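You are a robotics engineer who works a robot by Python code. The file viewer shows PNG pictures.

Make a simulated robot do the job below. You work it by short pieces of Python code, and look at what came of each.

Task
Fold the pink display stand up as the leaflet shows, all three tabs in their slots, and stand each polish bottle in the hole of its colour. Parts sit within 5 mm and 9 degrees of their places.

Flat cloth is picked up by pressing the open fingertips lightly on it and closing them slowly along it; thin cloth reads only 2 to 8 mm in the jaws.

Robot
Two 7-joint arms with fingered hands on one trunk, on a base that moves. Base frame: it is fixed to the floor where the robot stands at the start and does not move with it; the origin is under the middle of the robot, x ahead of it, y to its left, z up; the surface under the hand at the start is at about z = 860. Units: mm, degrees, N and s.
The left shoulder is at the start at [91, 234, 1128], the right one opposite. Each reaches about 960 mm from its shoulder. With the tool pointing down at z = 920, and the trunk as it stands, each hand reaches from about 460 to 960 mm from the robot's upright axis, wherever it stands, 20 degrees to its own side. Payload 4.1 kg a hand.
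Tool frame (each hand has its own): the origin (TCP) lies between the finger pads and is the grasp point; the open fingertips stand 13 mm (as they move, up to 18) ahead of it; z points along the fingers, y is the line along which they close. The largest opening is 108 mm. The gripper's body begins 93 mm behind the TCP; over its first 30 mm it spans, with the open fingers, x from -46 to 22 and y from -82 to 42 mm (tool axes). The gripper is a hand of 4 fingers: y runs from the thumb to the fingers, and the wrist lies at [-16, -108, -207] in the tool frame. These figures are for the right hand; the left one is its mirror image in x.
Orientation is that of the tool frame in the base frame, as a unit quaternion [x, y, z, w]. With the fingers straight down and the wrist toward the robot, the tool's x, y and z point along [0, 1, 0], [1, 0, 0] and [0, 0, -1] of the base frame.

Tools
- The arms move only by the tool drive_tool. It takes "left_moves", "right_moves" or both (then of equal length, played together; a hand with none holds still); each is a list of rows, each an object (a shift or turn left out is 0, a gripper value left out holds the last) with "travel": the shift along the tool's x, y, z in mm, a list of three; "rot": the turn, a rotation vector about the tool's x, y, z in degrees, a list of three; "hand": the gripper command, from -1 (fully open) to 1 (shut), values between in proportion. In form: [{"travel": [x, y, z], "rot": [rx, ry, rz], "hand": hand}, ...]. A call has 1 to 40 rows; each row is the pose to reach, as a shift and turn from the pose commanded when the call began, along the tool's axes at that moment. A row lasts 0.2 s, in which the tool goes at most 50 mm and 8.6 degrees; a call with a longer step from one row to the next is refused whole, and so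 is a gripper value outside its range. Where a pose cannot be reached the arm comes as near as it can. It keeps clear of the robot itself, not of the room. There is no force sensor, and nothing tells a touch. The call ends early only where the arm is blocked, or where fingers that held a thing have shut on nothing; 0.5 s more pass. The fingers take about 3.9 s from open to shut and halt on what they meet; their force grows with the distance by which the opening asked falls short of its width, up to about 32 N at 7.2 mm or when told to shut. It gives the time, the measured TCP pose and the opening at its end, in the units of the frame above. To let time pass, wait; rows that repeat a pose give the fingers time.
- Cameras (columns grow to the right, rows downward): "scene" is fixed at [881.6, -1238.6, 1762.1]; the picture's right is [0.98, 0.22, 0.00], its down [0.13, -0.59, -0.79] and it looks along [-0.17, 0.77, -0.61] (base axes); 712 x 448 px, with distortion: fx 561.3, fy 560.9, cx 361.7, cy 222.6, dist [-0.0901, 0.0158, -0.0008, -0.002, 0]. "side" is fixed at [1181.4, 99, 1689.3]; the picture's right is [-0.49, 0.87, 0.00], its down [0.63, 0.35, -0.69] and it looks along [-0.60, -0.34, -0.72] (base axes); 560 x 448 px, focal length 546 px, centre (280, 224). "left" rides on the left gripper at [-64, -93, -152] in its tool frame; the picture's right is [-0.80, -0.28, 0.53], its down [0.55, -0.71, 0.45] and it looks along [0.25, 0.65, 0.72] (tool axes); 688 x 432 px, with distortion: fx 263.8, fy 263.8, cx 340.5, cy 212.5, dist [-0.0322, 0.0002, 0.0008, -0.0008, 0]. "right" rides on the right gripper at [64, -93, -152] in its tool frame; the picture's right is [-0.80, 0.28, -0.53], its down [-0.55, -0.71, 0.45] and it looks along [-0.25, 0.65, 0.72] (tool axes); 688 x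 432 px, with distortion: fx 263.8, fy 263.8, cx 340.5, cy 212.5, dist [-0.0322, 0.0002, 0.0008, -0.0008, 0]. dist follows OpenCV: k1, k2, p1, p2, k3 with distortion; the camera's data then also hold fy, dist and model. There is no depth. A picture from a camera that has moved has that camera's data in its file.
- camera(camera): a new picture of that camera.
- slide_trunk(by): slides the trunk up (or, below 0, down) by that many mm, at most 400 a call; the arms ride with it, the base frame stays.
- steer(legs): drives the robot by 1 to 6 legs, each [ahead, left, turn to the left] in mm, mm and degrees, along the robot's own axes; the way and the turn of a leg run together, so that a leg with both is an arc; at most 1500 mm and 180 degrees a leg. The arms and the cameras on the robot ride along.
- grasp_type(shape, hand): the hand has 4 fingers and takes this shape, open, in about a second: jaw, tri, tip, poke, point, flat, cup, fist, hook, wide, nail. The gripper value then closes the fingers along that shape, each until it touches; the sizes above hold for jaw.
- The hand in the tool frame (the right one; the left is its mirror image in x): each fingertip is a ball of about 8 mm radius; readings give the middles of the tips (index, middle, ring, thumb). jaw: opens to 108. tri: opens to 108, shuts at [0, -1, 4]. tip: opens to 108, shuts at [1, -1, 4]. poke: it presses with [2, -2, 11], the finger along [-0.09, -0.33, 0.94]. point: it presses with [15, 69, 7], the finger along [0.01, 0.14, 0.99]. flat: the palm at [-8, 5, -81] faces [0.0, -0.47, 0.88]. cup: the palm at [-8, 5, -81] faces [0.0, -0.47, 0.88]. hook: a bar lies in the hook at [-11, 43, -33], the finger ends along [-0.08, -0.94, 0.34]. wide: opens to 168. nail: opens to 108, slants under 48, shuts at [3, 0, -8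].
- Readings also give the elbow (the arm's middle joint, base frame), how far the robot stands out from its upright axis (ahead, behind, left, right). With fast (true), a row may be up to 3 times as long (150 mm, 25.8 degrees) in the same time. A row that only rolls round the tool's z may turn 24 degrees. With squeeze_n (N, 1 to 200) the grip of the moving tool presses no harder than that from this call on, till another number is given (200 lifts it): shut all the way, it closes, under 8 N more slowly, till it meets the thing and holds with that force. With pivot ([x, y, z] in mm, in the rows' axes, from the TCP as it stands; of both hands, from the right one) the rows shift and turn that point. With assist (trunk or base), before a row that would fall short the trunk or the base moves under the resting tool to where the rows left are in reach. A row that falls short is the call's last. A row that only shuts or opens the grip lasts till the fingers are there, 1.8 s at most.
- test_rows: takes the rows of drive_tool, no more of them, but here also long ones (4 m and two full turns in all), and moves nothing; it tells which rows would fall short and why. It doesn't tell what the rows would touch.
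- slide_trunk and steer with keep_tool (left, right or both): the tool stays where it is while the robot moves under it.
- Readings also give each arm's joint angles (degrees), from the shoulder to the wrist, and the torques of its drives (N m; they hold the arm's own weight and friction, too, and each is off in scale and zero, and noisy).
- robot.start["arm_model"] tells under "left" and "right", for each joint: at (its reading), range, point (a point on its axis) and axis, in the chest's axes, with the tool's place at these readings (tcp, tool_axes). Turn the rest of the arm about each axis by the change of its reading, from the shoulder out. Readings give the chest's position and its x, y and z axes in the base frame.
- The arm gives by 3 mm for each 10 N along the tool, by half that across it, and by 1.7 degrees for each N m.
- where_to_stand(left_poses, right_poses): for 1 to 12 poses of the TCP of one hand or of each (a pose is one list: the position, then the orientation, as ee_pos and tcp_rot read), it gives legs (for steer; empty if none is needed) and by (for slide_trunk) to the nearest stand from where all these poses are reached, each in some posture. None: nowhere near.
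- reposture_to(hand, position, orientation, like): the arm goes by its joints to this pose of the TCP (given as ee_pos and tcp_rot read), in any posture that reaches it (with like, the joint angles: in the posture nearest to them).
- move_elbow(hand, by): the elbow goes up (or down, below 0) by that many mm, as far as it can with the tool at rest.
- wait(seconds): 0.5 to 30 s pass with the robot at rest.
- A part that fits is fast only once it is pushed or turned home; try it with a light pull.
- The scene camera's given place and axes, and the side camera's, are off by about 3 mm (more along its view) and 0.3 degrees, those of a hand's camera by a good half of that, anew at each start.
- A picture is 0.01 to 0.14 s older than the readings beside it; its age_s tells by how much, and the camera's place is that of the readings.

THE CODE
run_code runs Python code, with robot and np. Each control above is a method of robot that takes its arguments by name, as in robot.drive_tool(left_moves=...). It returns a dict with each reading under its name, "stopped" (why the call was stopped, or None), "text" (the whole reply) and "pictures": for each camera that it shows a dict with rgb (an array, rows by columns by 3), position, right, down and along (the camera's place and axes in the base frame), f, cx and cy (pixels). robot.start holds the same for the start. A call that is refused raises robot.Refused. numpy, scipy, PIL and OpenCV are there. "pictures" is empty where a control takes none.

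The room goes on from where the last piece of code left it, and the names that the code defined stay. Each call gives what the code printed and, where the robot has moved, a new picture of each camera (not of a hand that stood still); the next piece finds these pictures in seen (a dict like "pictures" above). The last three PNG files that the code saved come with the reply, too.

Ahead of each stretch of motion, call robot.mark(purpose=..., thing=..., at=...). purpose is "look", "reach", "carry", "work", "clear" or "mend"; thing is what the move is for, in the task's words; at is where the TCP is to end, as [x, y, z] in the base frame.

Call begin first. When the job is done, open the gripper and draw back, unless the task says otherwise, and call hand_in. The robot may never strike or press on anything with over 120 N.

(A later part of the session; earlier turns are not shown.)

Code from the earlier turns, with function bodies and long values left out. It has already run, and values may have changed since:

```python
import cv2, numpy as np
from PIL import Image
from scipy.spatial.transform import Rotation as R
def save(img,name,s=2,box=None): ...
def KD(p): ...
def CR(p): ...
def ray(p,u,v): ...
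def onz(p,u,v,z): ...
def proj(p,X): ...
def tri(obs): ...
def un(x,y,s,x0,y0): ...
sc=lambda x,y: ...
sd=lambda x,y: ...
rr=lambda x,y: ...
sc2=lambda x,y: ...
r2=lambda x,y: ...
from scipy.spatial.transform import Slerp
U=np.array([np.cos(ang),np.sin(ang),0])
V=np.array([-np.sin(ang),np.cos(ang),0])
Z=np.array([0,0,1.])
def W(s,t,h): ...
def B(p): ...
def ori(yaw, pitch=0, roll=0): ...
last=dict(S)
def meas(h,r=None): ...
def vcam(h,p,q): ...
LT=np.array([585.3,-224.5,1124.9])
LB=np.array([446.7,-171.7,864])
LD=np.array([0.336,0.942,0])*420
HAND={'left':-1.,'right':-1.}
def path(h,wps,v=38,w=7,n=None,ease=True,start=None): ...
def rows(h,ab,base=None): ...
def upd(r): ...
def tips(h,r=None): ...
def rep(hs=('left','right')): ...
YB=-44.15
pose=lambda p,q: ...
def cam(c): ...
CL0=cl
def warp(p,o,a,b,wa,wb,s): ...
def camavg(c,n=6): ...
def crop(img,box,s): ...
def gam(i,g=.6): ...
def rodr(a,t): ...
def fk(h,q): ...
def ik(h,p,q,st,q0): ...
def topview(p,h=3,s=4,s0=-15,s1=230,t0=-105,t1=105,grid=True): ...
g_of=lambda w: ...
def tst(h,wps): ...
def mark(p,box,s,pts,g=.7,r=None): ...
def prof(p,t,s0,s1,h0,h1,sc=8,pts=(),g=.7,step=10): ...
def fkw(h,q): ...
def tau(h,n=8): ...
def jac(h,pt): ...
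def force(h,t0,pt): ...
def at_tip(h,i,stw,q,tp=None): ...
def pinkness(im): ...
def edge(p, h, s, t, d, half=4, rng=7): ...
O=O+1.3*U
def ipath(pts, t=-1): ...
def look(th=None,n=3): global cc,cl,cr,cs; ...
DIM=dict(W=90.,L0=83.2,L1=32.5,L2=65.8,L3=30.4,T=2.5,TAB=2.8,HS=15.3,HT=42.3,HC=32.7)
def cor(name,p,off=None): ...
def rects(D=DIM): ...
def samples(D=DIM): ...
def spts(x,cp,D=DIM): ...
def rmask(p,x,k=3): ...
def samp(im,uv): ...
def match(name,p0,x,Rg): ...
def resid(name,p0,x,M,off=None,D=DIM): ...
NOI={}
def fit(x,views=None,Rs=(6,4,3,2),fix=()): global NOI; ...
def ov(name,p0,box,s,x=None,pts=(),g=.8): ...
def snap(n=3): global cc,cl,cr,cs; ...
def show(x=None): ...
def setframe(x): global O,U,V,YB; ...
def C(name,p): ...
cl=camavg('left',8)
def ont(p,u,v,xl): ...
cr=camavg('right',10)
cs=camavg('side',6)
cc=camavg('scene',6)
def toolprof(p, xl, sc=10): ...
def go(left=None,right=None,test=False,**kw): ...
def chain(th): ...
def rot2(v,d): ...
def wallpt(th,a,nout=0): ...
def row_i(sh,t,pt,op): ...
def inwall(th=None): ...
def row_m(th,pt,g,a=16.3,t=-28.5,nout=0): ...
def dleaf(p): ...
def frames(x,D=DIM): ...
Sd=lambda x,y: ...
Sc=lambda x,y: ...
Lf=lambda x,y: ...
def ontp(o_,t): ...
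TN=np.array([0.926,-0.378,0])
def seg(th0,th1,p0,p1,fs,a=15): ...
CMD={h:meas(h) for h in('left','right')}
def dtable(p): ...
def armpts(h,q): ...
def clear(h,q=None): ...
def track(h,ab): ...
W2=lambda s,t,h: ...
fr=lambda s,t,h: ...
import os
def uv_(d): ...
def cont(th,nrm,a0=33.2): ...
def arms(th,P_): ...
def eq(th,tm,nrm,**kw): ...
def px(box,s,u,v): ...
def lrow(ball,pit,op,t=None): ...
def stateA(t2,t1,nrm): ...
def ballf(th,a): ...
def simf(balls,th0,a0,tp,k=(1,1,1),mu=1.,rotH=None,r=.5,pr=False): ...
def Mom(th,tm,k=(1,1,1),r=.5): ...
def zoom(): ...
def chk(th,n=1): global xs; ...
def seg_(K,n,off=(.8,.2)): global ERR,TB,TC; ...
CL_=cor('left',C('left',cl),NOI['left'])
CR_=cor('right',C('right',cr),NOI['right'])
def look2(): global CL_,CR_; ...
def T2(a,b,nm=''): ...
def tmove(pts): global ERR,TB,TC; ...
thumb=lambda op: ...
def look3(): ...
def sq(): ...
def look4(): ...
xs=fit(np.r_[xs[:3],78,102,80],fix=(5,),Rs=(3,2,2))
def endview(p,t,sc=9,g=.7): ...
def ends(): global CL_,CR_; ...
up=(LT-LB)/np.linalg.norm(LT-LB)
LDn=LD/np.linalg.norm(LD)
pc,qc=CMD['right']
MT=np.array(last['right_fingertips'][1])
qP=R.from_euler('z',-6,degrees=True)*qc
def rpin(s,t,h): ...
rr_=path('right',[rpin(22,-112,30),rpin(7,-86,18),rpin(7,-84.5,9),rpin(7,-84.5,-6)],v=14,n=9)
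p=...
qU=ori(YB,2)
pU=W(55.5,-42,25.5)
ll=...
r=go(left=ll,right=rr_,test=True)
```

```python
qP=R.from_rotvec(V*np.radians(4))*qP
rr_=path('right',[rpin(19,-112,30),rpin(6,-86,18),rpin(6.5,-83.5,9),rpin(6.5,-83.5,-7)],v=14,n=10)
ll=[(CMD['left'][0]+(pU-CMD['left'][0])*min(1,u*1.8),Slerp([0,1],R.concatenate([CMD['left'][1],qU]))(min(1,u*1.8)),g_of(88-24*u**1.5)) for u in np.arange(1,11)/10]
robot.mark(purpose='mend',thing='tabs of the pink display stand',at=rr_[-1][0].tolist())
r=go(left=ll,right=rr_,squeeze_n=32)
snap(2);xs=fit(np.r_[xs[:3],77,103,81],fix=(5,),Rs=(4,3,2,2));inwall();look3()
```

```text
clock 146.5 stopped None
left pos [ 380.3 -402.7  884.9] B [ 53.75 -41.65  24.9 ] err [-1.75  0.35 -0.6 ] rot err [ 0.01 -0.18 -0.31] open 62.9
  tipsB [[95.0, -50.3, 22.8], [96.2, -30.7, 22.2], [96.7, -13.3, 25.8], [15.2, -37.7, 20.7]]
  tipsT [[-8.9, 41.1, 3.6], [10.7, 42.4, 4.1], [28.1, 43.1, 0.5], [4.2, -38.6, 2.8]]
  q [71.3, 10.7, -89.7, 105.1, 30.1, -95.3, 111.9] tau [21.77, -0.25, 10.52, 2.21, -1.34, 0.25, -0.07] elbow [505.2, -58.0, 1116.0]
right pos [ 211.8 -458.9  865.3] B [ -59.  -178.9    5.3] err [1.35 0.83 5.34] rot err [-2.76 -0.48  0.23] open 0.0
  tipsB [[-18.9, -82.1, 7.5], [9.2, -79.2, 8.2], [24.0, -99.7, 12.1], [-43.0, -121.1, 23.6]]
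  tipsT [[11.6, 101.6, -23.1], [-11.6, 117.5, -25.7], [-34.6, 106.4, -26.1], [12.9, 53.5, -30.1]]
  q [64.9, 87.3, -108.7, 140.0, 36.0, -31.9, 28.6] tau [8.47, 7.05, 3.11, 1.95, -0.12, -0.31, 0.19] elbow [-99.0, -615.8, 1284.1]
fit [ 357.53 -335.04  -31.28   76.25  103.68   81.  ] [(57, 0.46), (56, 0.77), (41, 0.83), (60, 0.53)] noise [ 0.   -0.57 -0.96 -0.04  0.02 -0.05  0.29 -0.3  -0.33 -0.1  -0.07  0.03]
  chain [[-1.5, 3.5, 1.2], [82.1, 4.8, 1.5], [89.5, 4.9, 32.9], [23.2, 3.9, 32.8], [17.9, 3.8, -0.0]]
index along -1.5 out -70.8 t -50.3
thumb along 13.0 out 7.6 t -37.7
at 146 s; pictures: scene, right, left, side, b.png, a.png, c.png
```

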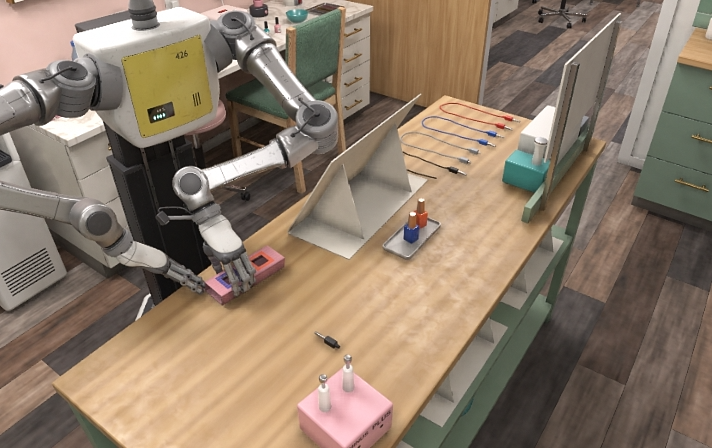

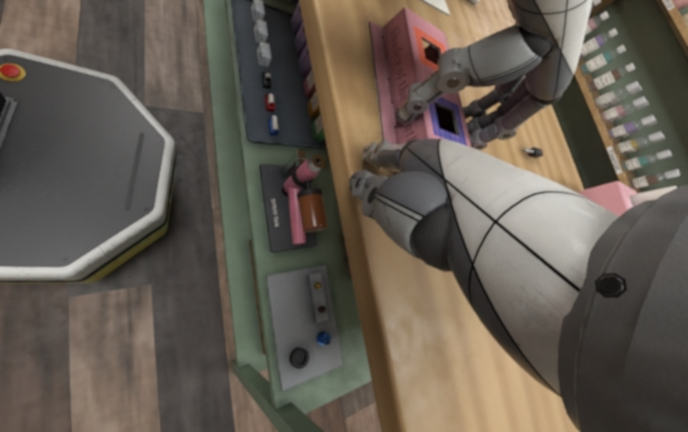

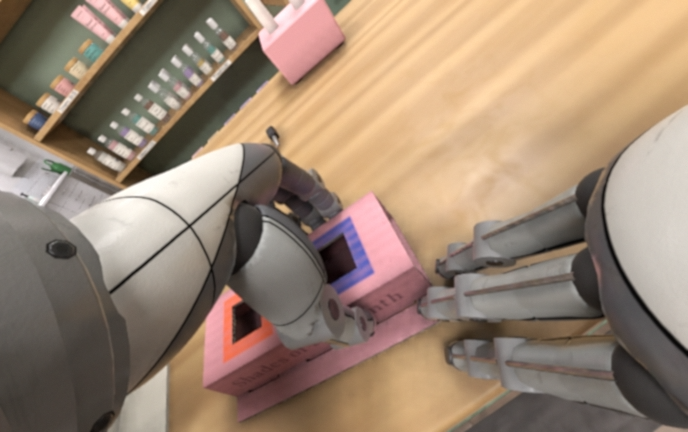

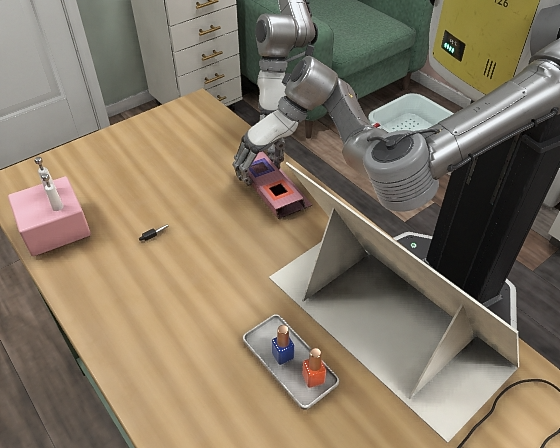

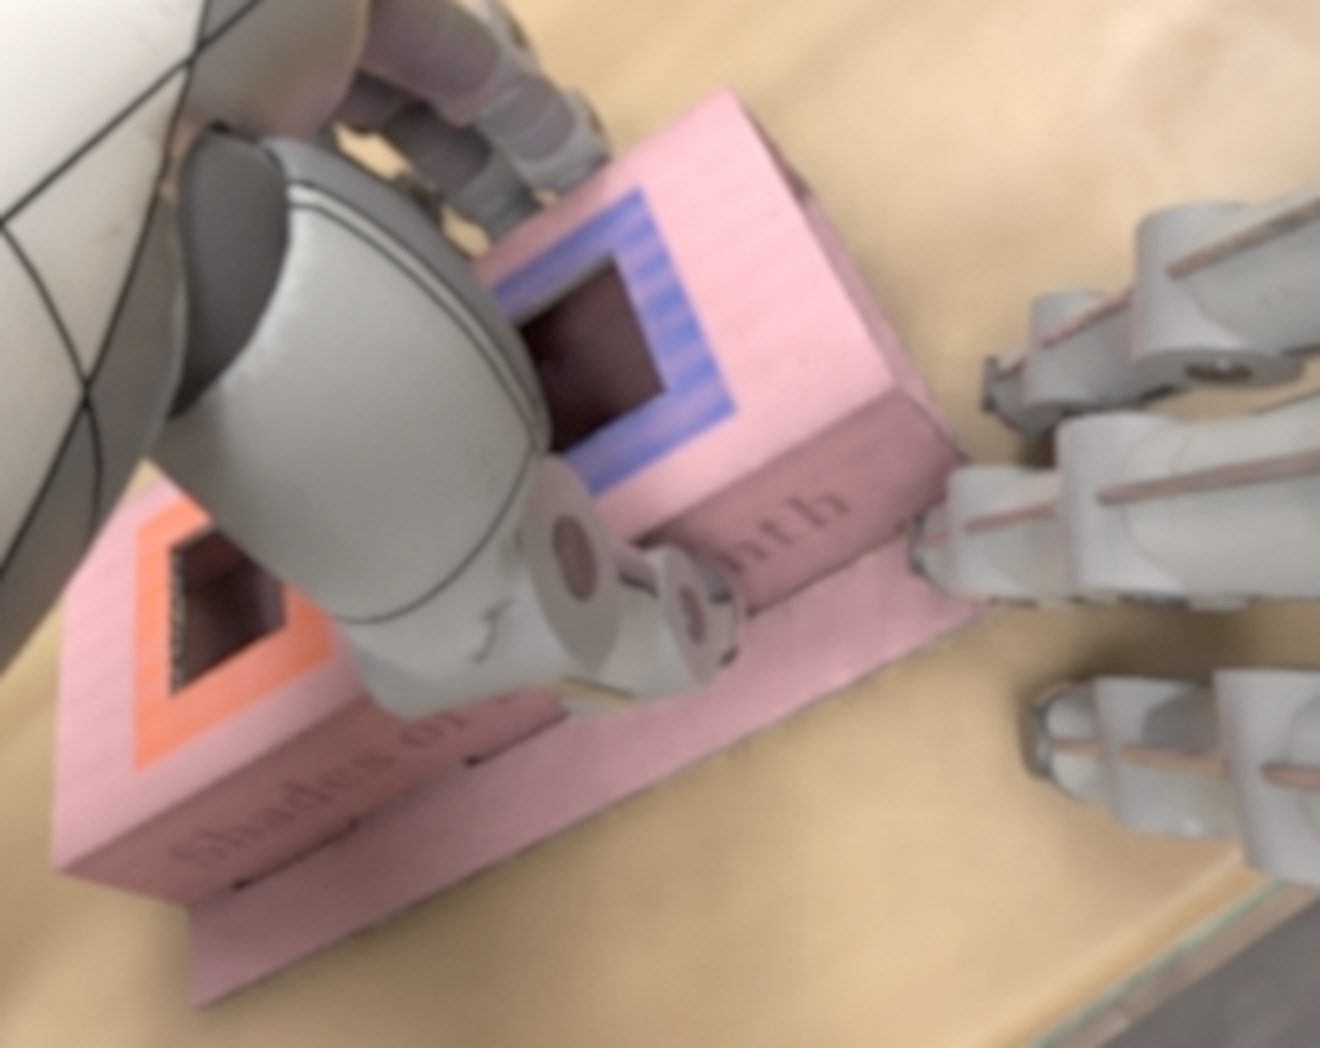

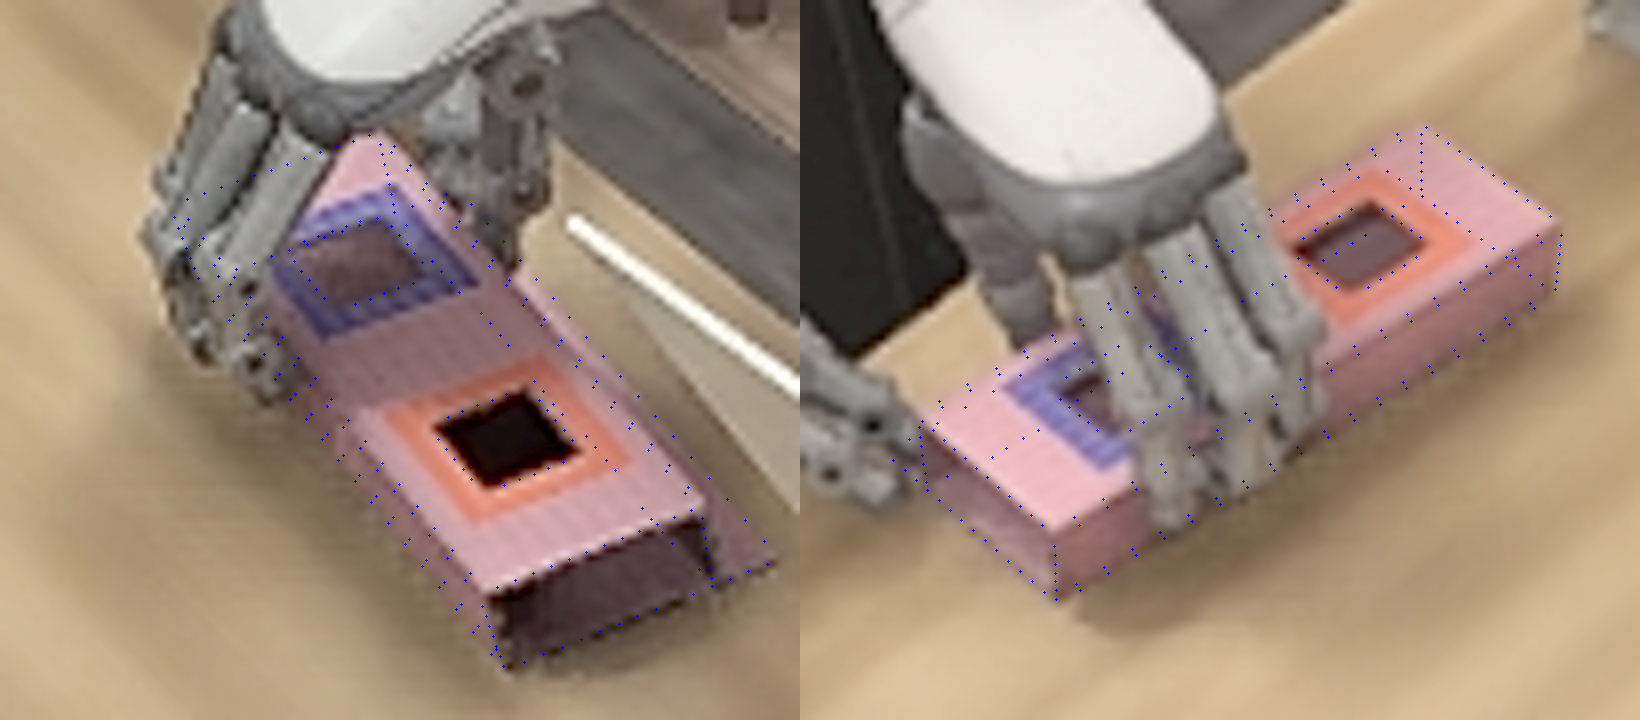

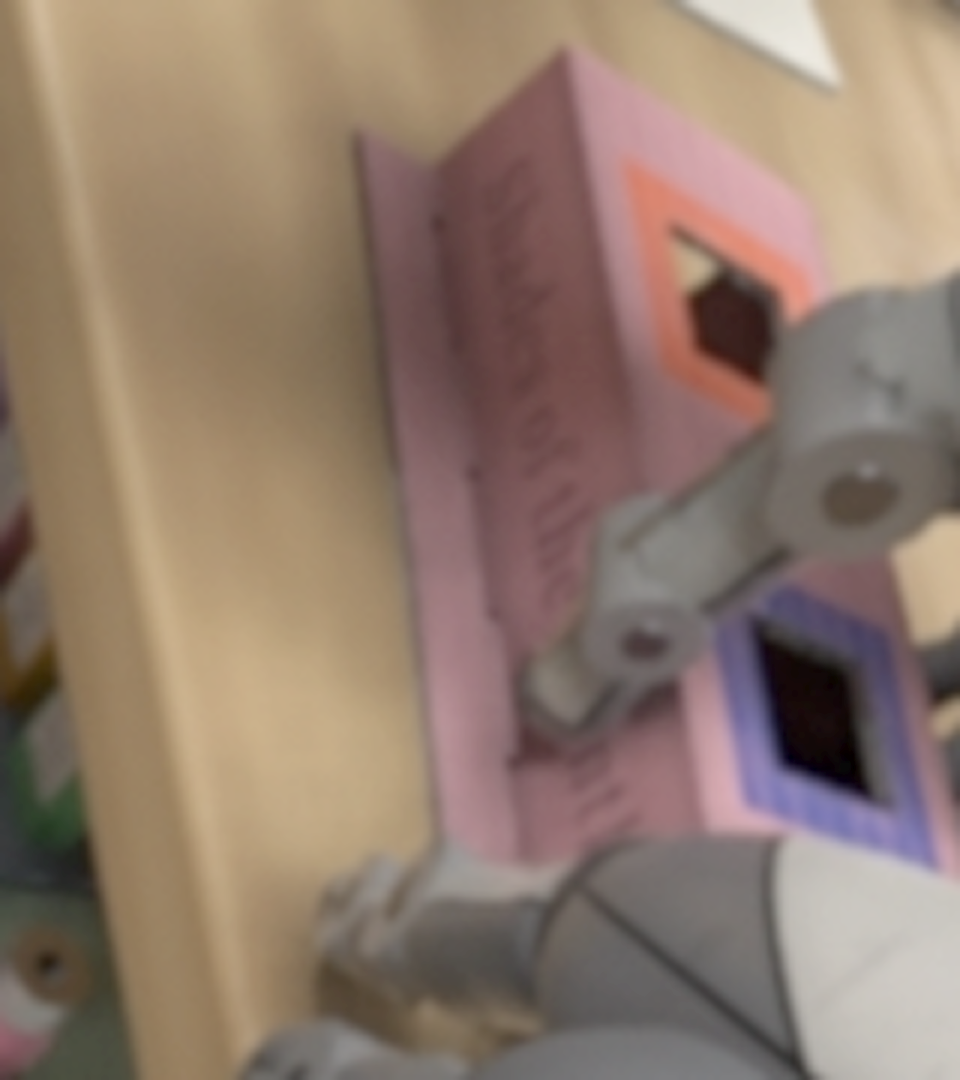

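```python
import inspect
rep()
look3()
```

```text
clock 146.5 stopped None
left pos [ 380.3 -402.7  884.9] B [ 53.75 -41.65  24.9 ] err [-1.75  0.35 -0.6 ] rot err [ 0.01 -0.18 -0.31] open 62.9
  tipsB [[95.0, -50.3, 22.8], [96.2, -30.7, 22.2], [96.7, -13.3, 25.8], [15.2, -37.7, 20.7]]
  tipsT [[-8.9, 41.1, 3.6], [10.7, 42.4, 4.1], [28.1, 43.1, 0.5], [4.2, -38.6, 2.8]]
  q [71.3, 10.7, -89.7, 105.1, 30.1, -95.3, 111.9] tau [21.77, -0.25, 10.52, 2.21, -1.34, 0.25, -0.07] elbow [505.2, -58.0, 1116.0]
right pos [ 211.8 -458.9  865.3] B [ -59.  -178.9    5.3] err [1.35 0.83 5.34] rot err [-2.76 -0.48  0.23] open 0.0
  tipsB [[-18.9, -82.1, 7.5], [9.2, -79.2, 8.2], [24.0, -99.7, 12.1], [-43.0, -121.1, 23.6]]
  tipsT [[11.6, 101.6, -23.1], [-11.6, 117.5, -25.7], [-34.6, 106.4, -26.1], [12.9, 53.5, -30.1]]
  q [64.9, 87.3, -108.7, 140.0, 36.0, -31.9, 28.6] tau [8.47, 7.05, 3.11, 1.95, -0.12, -0.31, 0.19] elbow [-99.0, -615.8, 1284.1]
at 146 s; pictures: b.png, a.png, c.png
```

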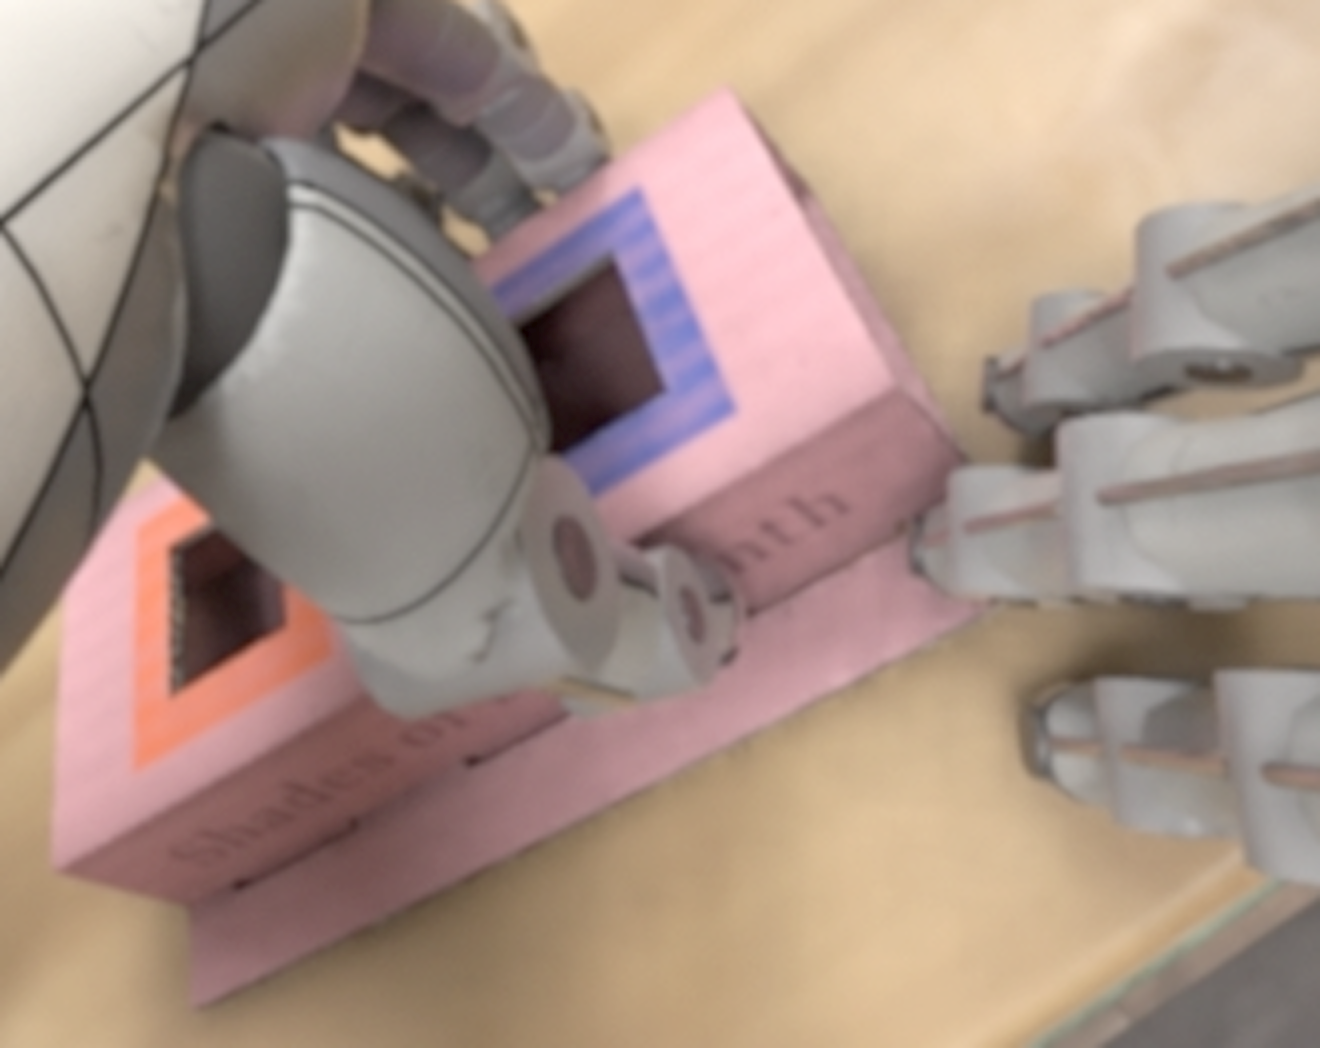

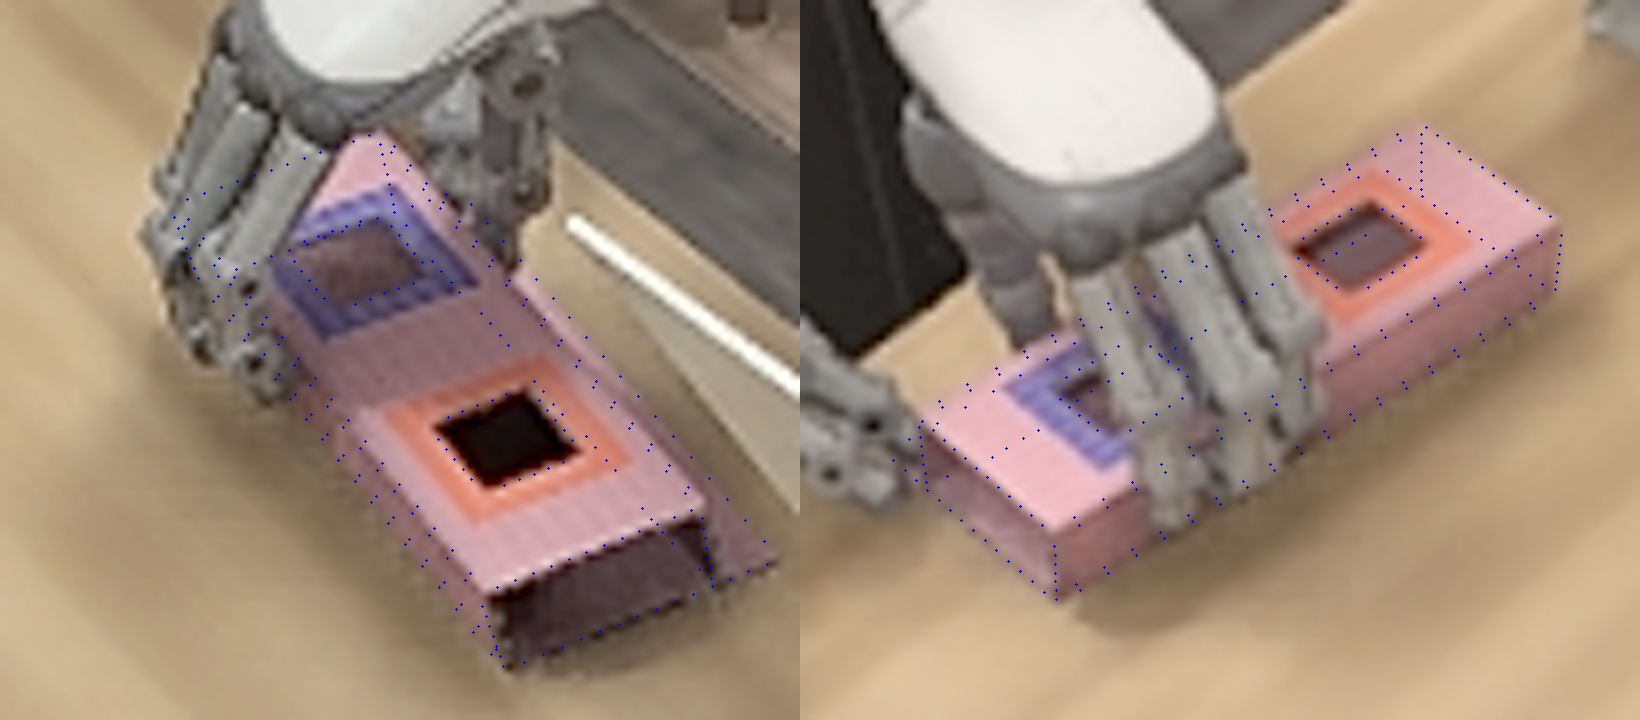

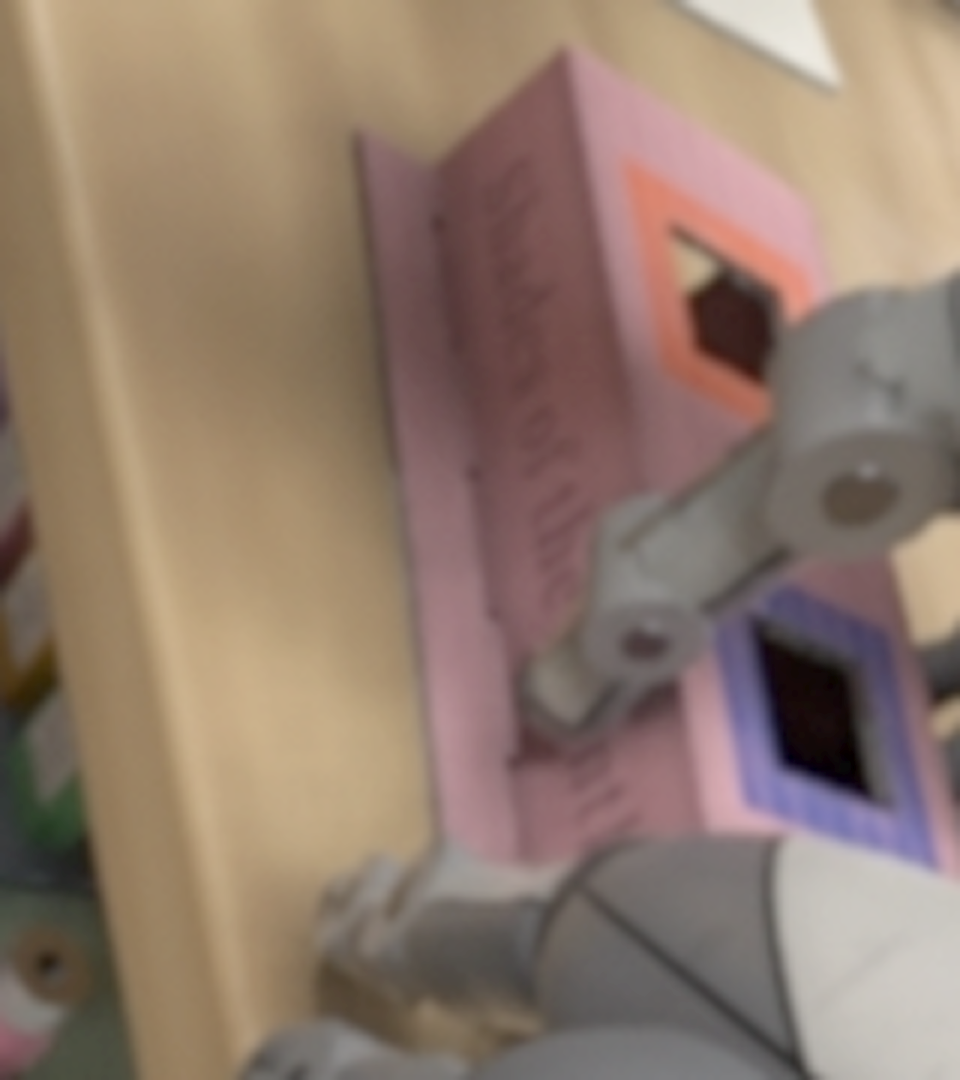

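```python
print(MT, DIM, xs, O, YB)
qP2=R.from_rotvec(V*5,degrees=True)*qP
def rpin2(s,t,h): return (at_tip('right',1,(s,t,h),qP2,MT),qP2,-1)
go(right=path('right',[rpin2(6.5,-83.5,-9)],n=4),test=True)
print(B(rpin2(6.5,-83.5,-9)[0]),B(rpin(6.5,-83.5,-7)[0]))
p,q,_=rpin2(6.5,-83.5,8)
print('wrist',B(p+q.apply([-16,-108,-207])), (p+q.apply([-16,-108,-207]))@TN, 'thumb',B(p+q.apply([12.9,53.5,-30.1])))
print(B(CMD['left'][0]),HAND)
```

```text
[-11.8 114.9 -20.9] {'W': np.float64(90.01769351195045), 'L0': 83.4, 'L1': 32.0, 'L2': 66.0, 'L3': 30.2, 'T': 2.5, 'TAB': np.float64(2.998742495440373), 'HS': np.float64(15.460485895230374), 'HT': np.float64(41.952425739752115), 'HC': np.float64(32.99396519644423), 'HO': 0.3} [ 357.53 -335.04  -31.28   76.25  103.68   81.  ] [ 356.96 -338.84  860.  ] -32.15342779177904
every row is in reach
[ -59.48 -179.74    3.76] [ -60.35 -179.74   -0.04]
wrist [ -61.64 -229.98  249.32] 358.16234522889823 thumb [ -41.63 -121.28   34.86]
[ 55.5 -42.   25.5] {'left': np.float64(-0.18518518518518512), 'right': -1.0}
at 146 s; pictures: scene, side
```

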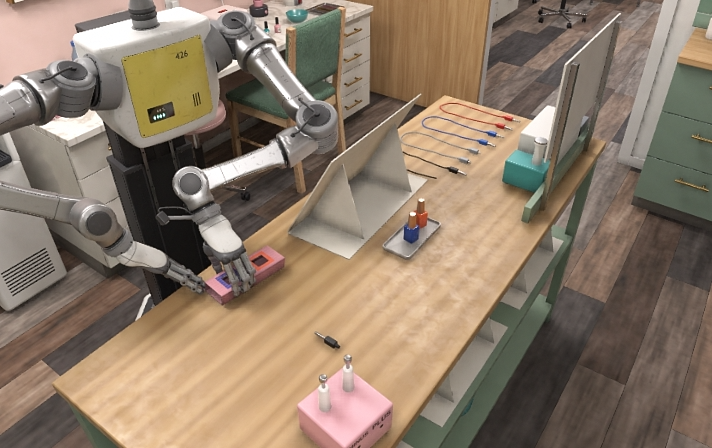

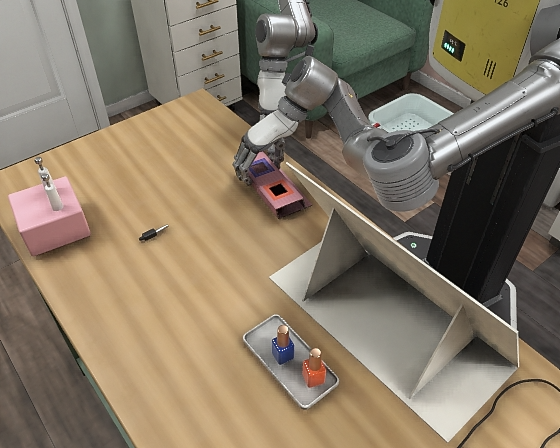

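```python
robot.mark(purpose='mend',thing='display stand: light pull on the tabs, to seat them square',at=W(55.5,-42,29).tolist())
r=go(left=path('left',[(CMD['left'][0],CMD['left'][1],g_of(58))],n=4),right=path('right',[rpin2(6.5,-83.5,-9)],n=4))
tL0=np.array(last['left_joint torques'])
p0,q0=CMD['left'];FT=np.array([10.7,42.4,4.1]);piv=p0+q0.apply(FT)
def lp(dp,ds=0,dh=0,dt=0,w=None,roll=0,dy=0):
    q=ori(YB+dy,2+dp,roll);return (piv+ds*U+dh*Z+dt*V-q.apply(FT),q,None if w is None else g_of(w))
r=go(left=path('left',[lp(-6,0,-1)],n=6))
print(force('left',tL0,W(55,-40,22)))
look3()
```

```text
clock 147.8 stopped None
left pos [ 379.8 -402.6  885. ] B [ 53.27 -41.83  25.  ] err [-2.23  0.17 -0.5 ] rot err [ 0.21 -0.07 -0.31] open 58.6
  tipsB [[95.7, -50.6, 22.1], [95.7, -30.9, 22.2], [95.6, -14.6, 26.2], [14.8, -37.8, 21.0]]
  tipsT [[-9.0, 42.3, 4.2], [10.7, 42.4, 4.1], [27.0, 42.5, 0.1], [4.2, -38.6, 2.8]]
  q [71.4, 10.5, -89.6, 105.1, 30.4, -95.4, 111.8] tau [22.07, -0.48, 10.14, 1.78, -1.78, 0.05, -0.03] elbow [502.1, -59.7, 1117.1]
right pos [ 213.8 -457.6  870.3] B [ -58.   -176.74   10.3 ] err [1.49 3.   6.54] rot err [-3.71 -0.77  0.25] open 0.0
  tipsB [[-17.9, -79.9, 10.6], [8.8, -78.6, 7.2], [25.2, -97.5, 11.9], [-40.7, -119.1, 28.1]]
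  tipsT [[11.6, 101.6, -23.1], [-11.2, 115.9, -23.1], [-34.6, 106.4, -26.1], [12.9, 53.5, -30.1]]
  q [72.0, 86.4, -112.7, 139.0, 48.2, -30.6, 22.9] tau [7.63, 6.37, 1.14, 1.39, 0.26, -1.25, 0.13] elbow [-84.7, -618.9, 1293.4]
clock 149.5 stopped None
left pos [ 381.  -402.8  889. ] B [ 54.39 -41.36  29.  ] err [-1.61  0.64  0.07] rot err [-0.3  -0.32 -0.3 ] open 62.8
  tipsB [[95.8, -49.8, 22.7], [96.4, -30.5, 22.1], [96.8, -14.3, 26.1], [17.7, -38.7, 28.4]]
  tipsT [[-8.6, 41.7, 3.7], [10.7, 42.4, 4.1], [26.8, 42.6, 0.0], [2.9, -36.6, 3.0]]
  q [71.4, 11.1, -86.1, 104.0, 36.1, -93.9, 108.5] tau [23.02, 1.34, 11.27, 1.65, -1.57, 0.46, 0.02] elbow [505.4, -56.9, 1117.8]
[-0.51  0.96 -2.44]
at 150 s; pictures: scene, right, left, side, b.png, a.png, c.png
```

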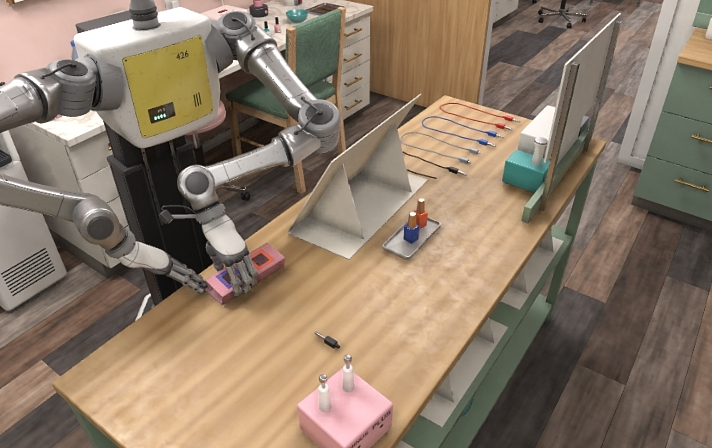

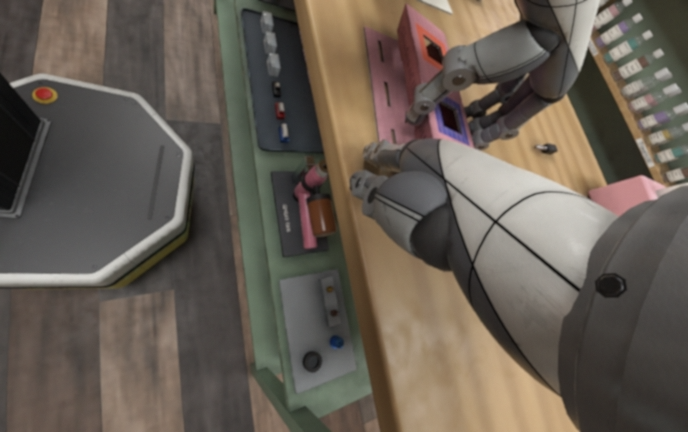

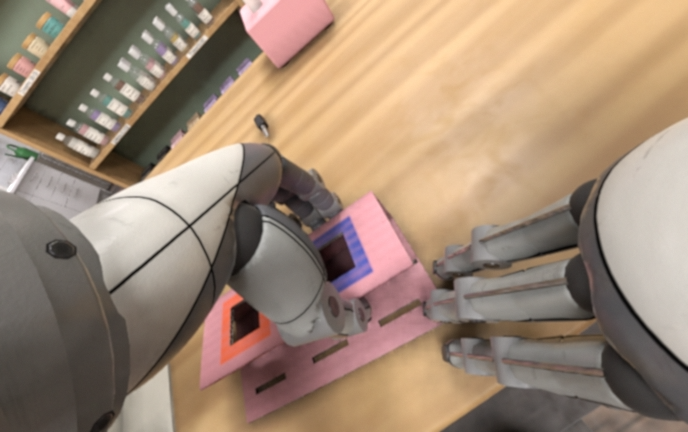

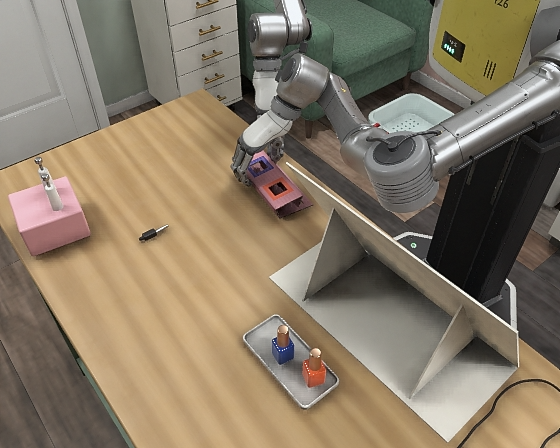

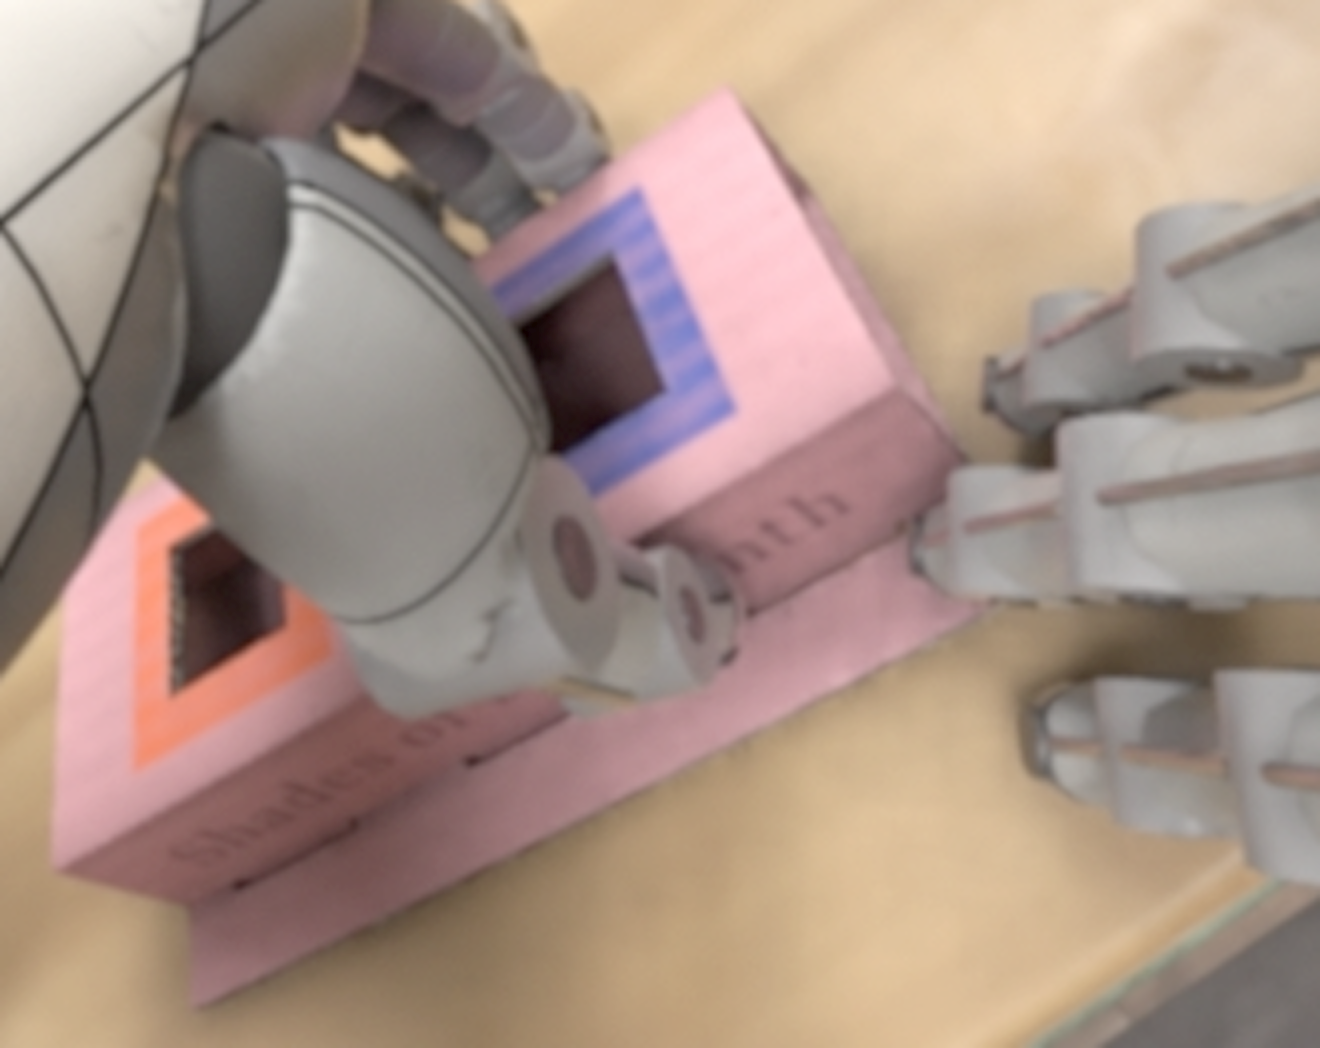

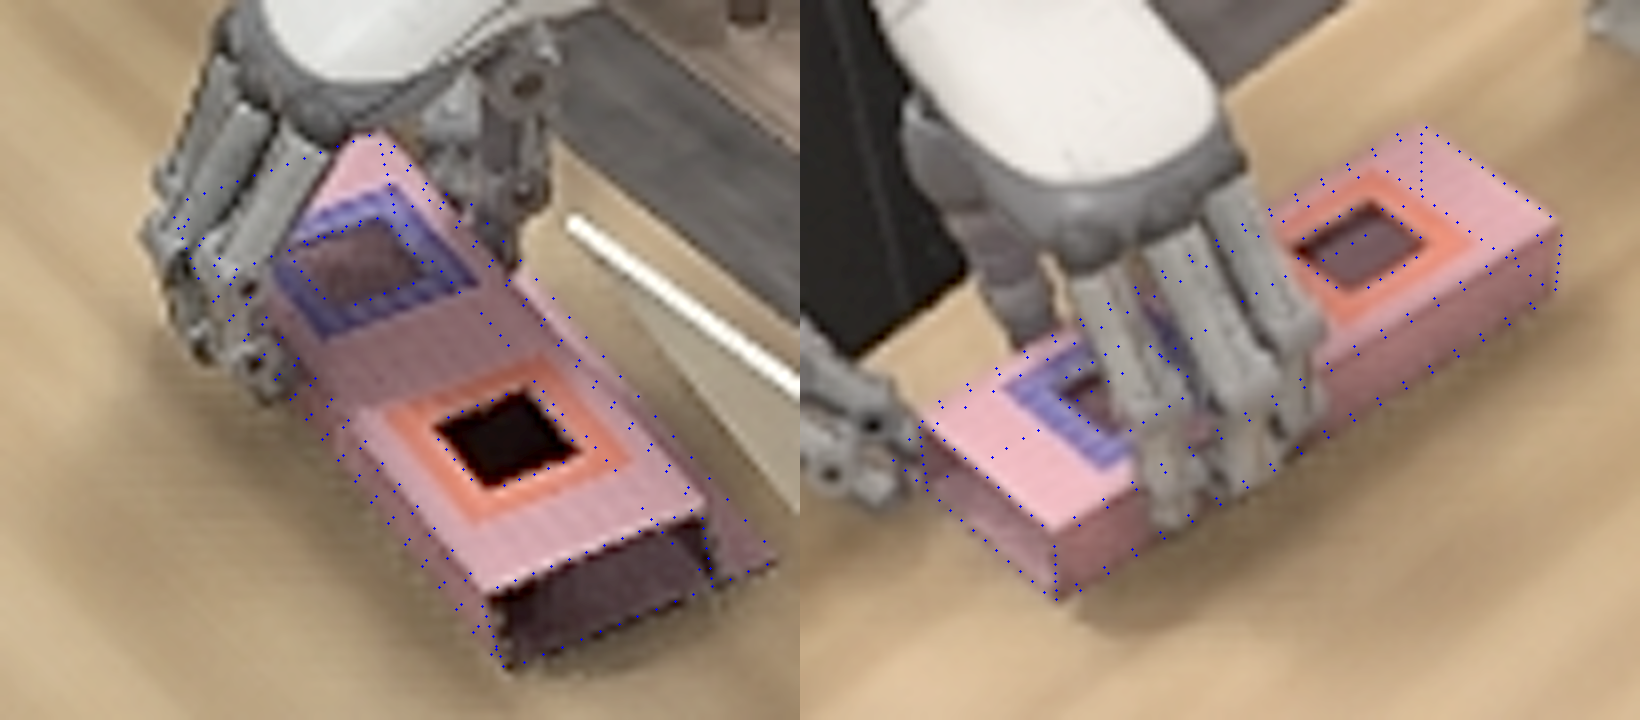

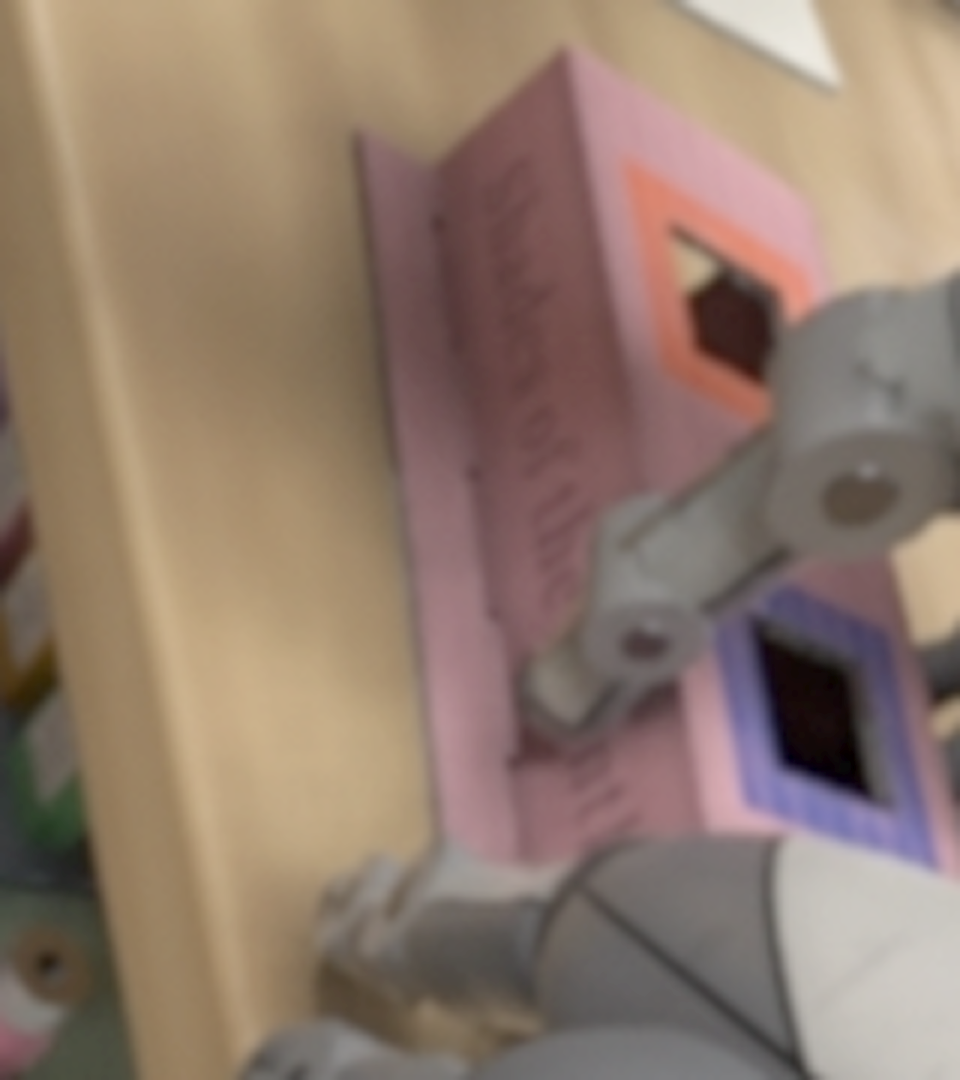

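```python
snap()
x1=xs.copy();x1[4]=97;x1[5]=105
xs=fit(x1,fix=(5,))
look3();ends()
```

```text
fit [ 356.4  -335.17  -30.36   73.91   98.32  105.  ] [(41, 0.59), (58, 0.62), (39, 0.95), (63, 0.57)] noise [-0.21  0.09 -0.39  0.08  0.08 -0.05 -0.25  0.1   0.19  0.07  0.13  0.03]
  chain [[-2.4, 2.8, 1.2], [81.2, 5.4, 1.5], [89.8, 5.7, 32.6], [24.1, 3.6, 41.2], [28.3, 3.8, 8.2]]
at 150 s; pictures: b.png, c.png, a.png
```

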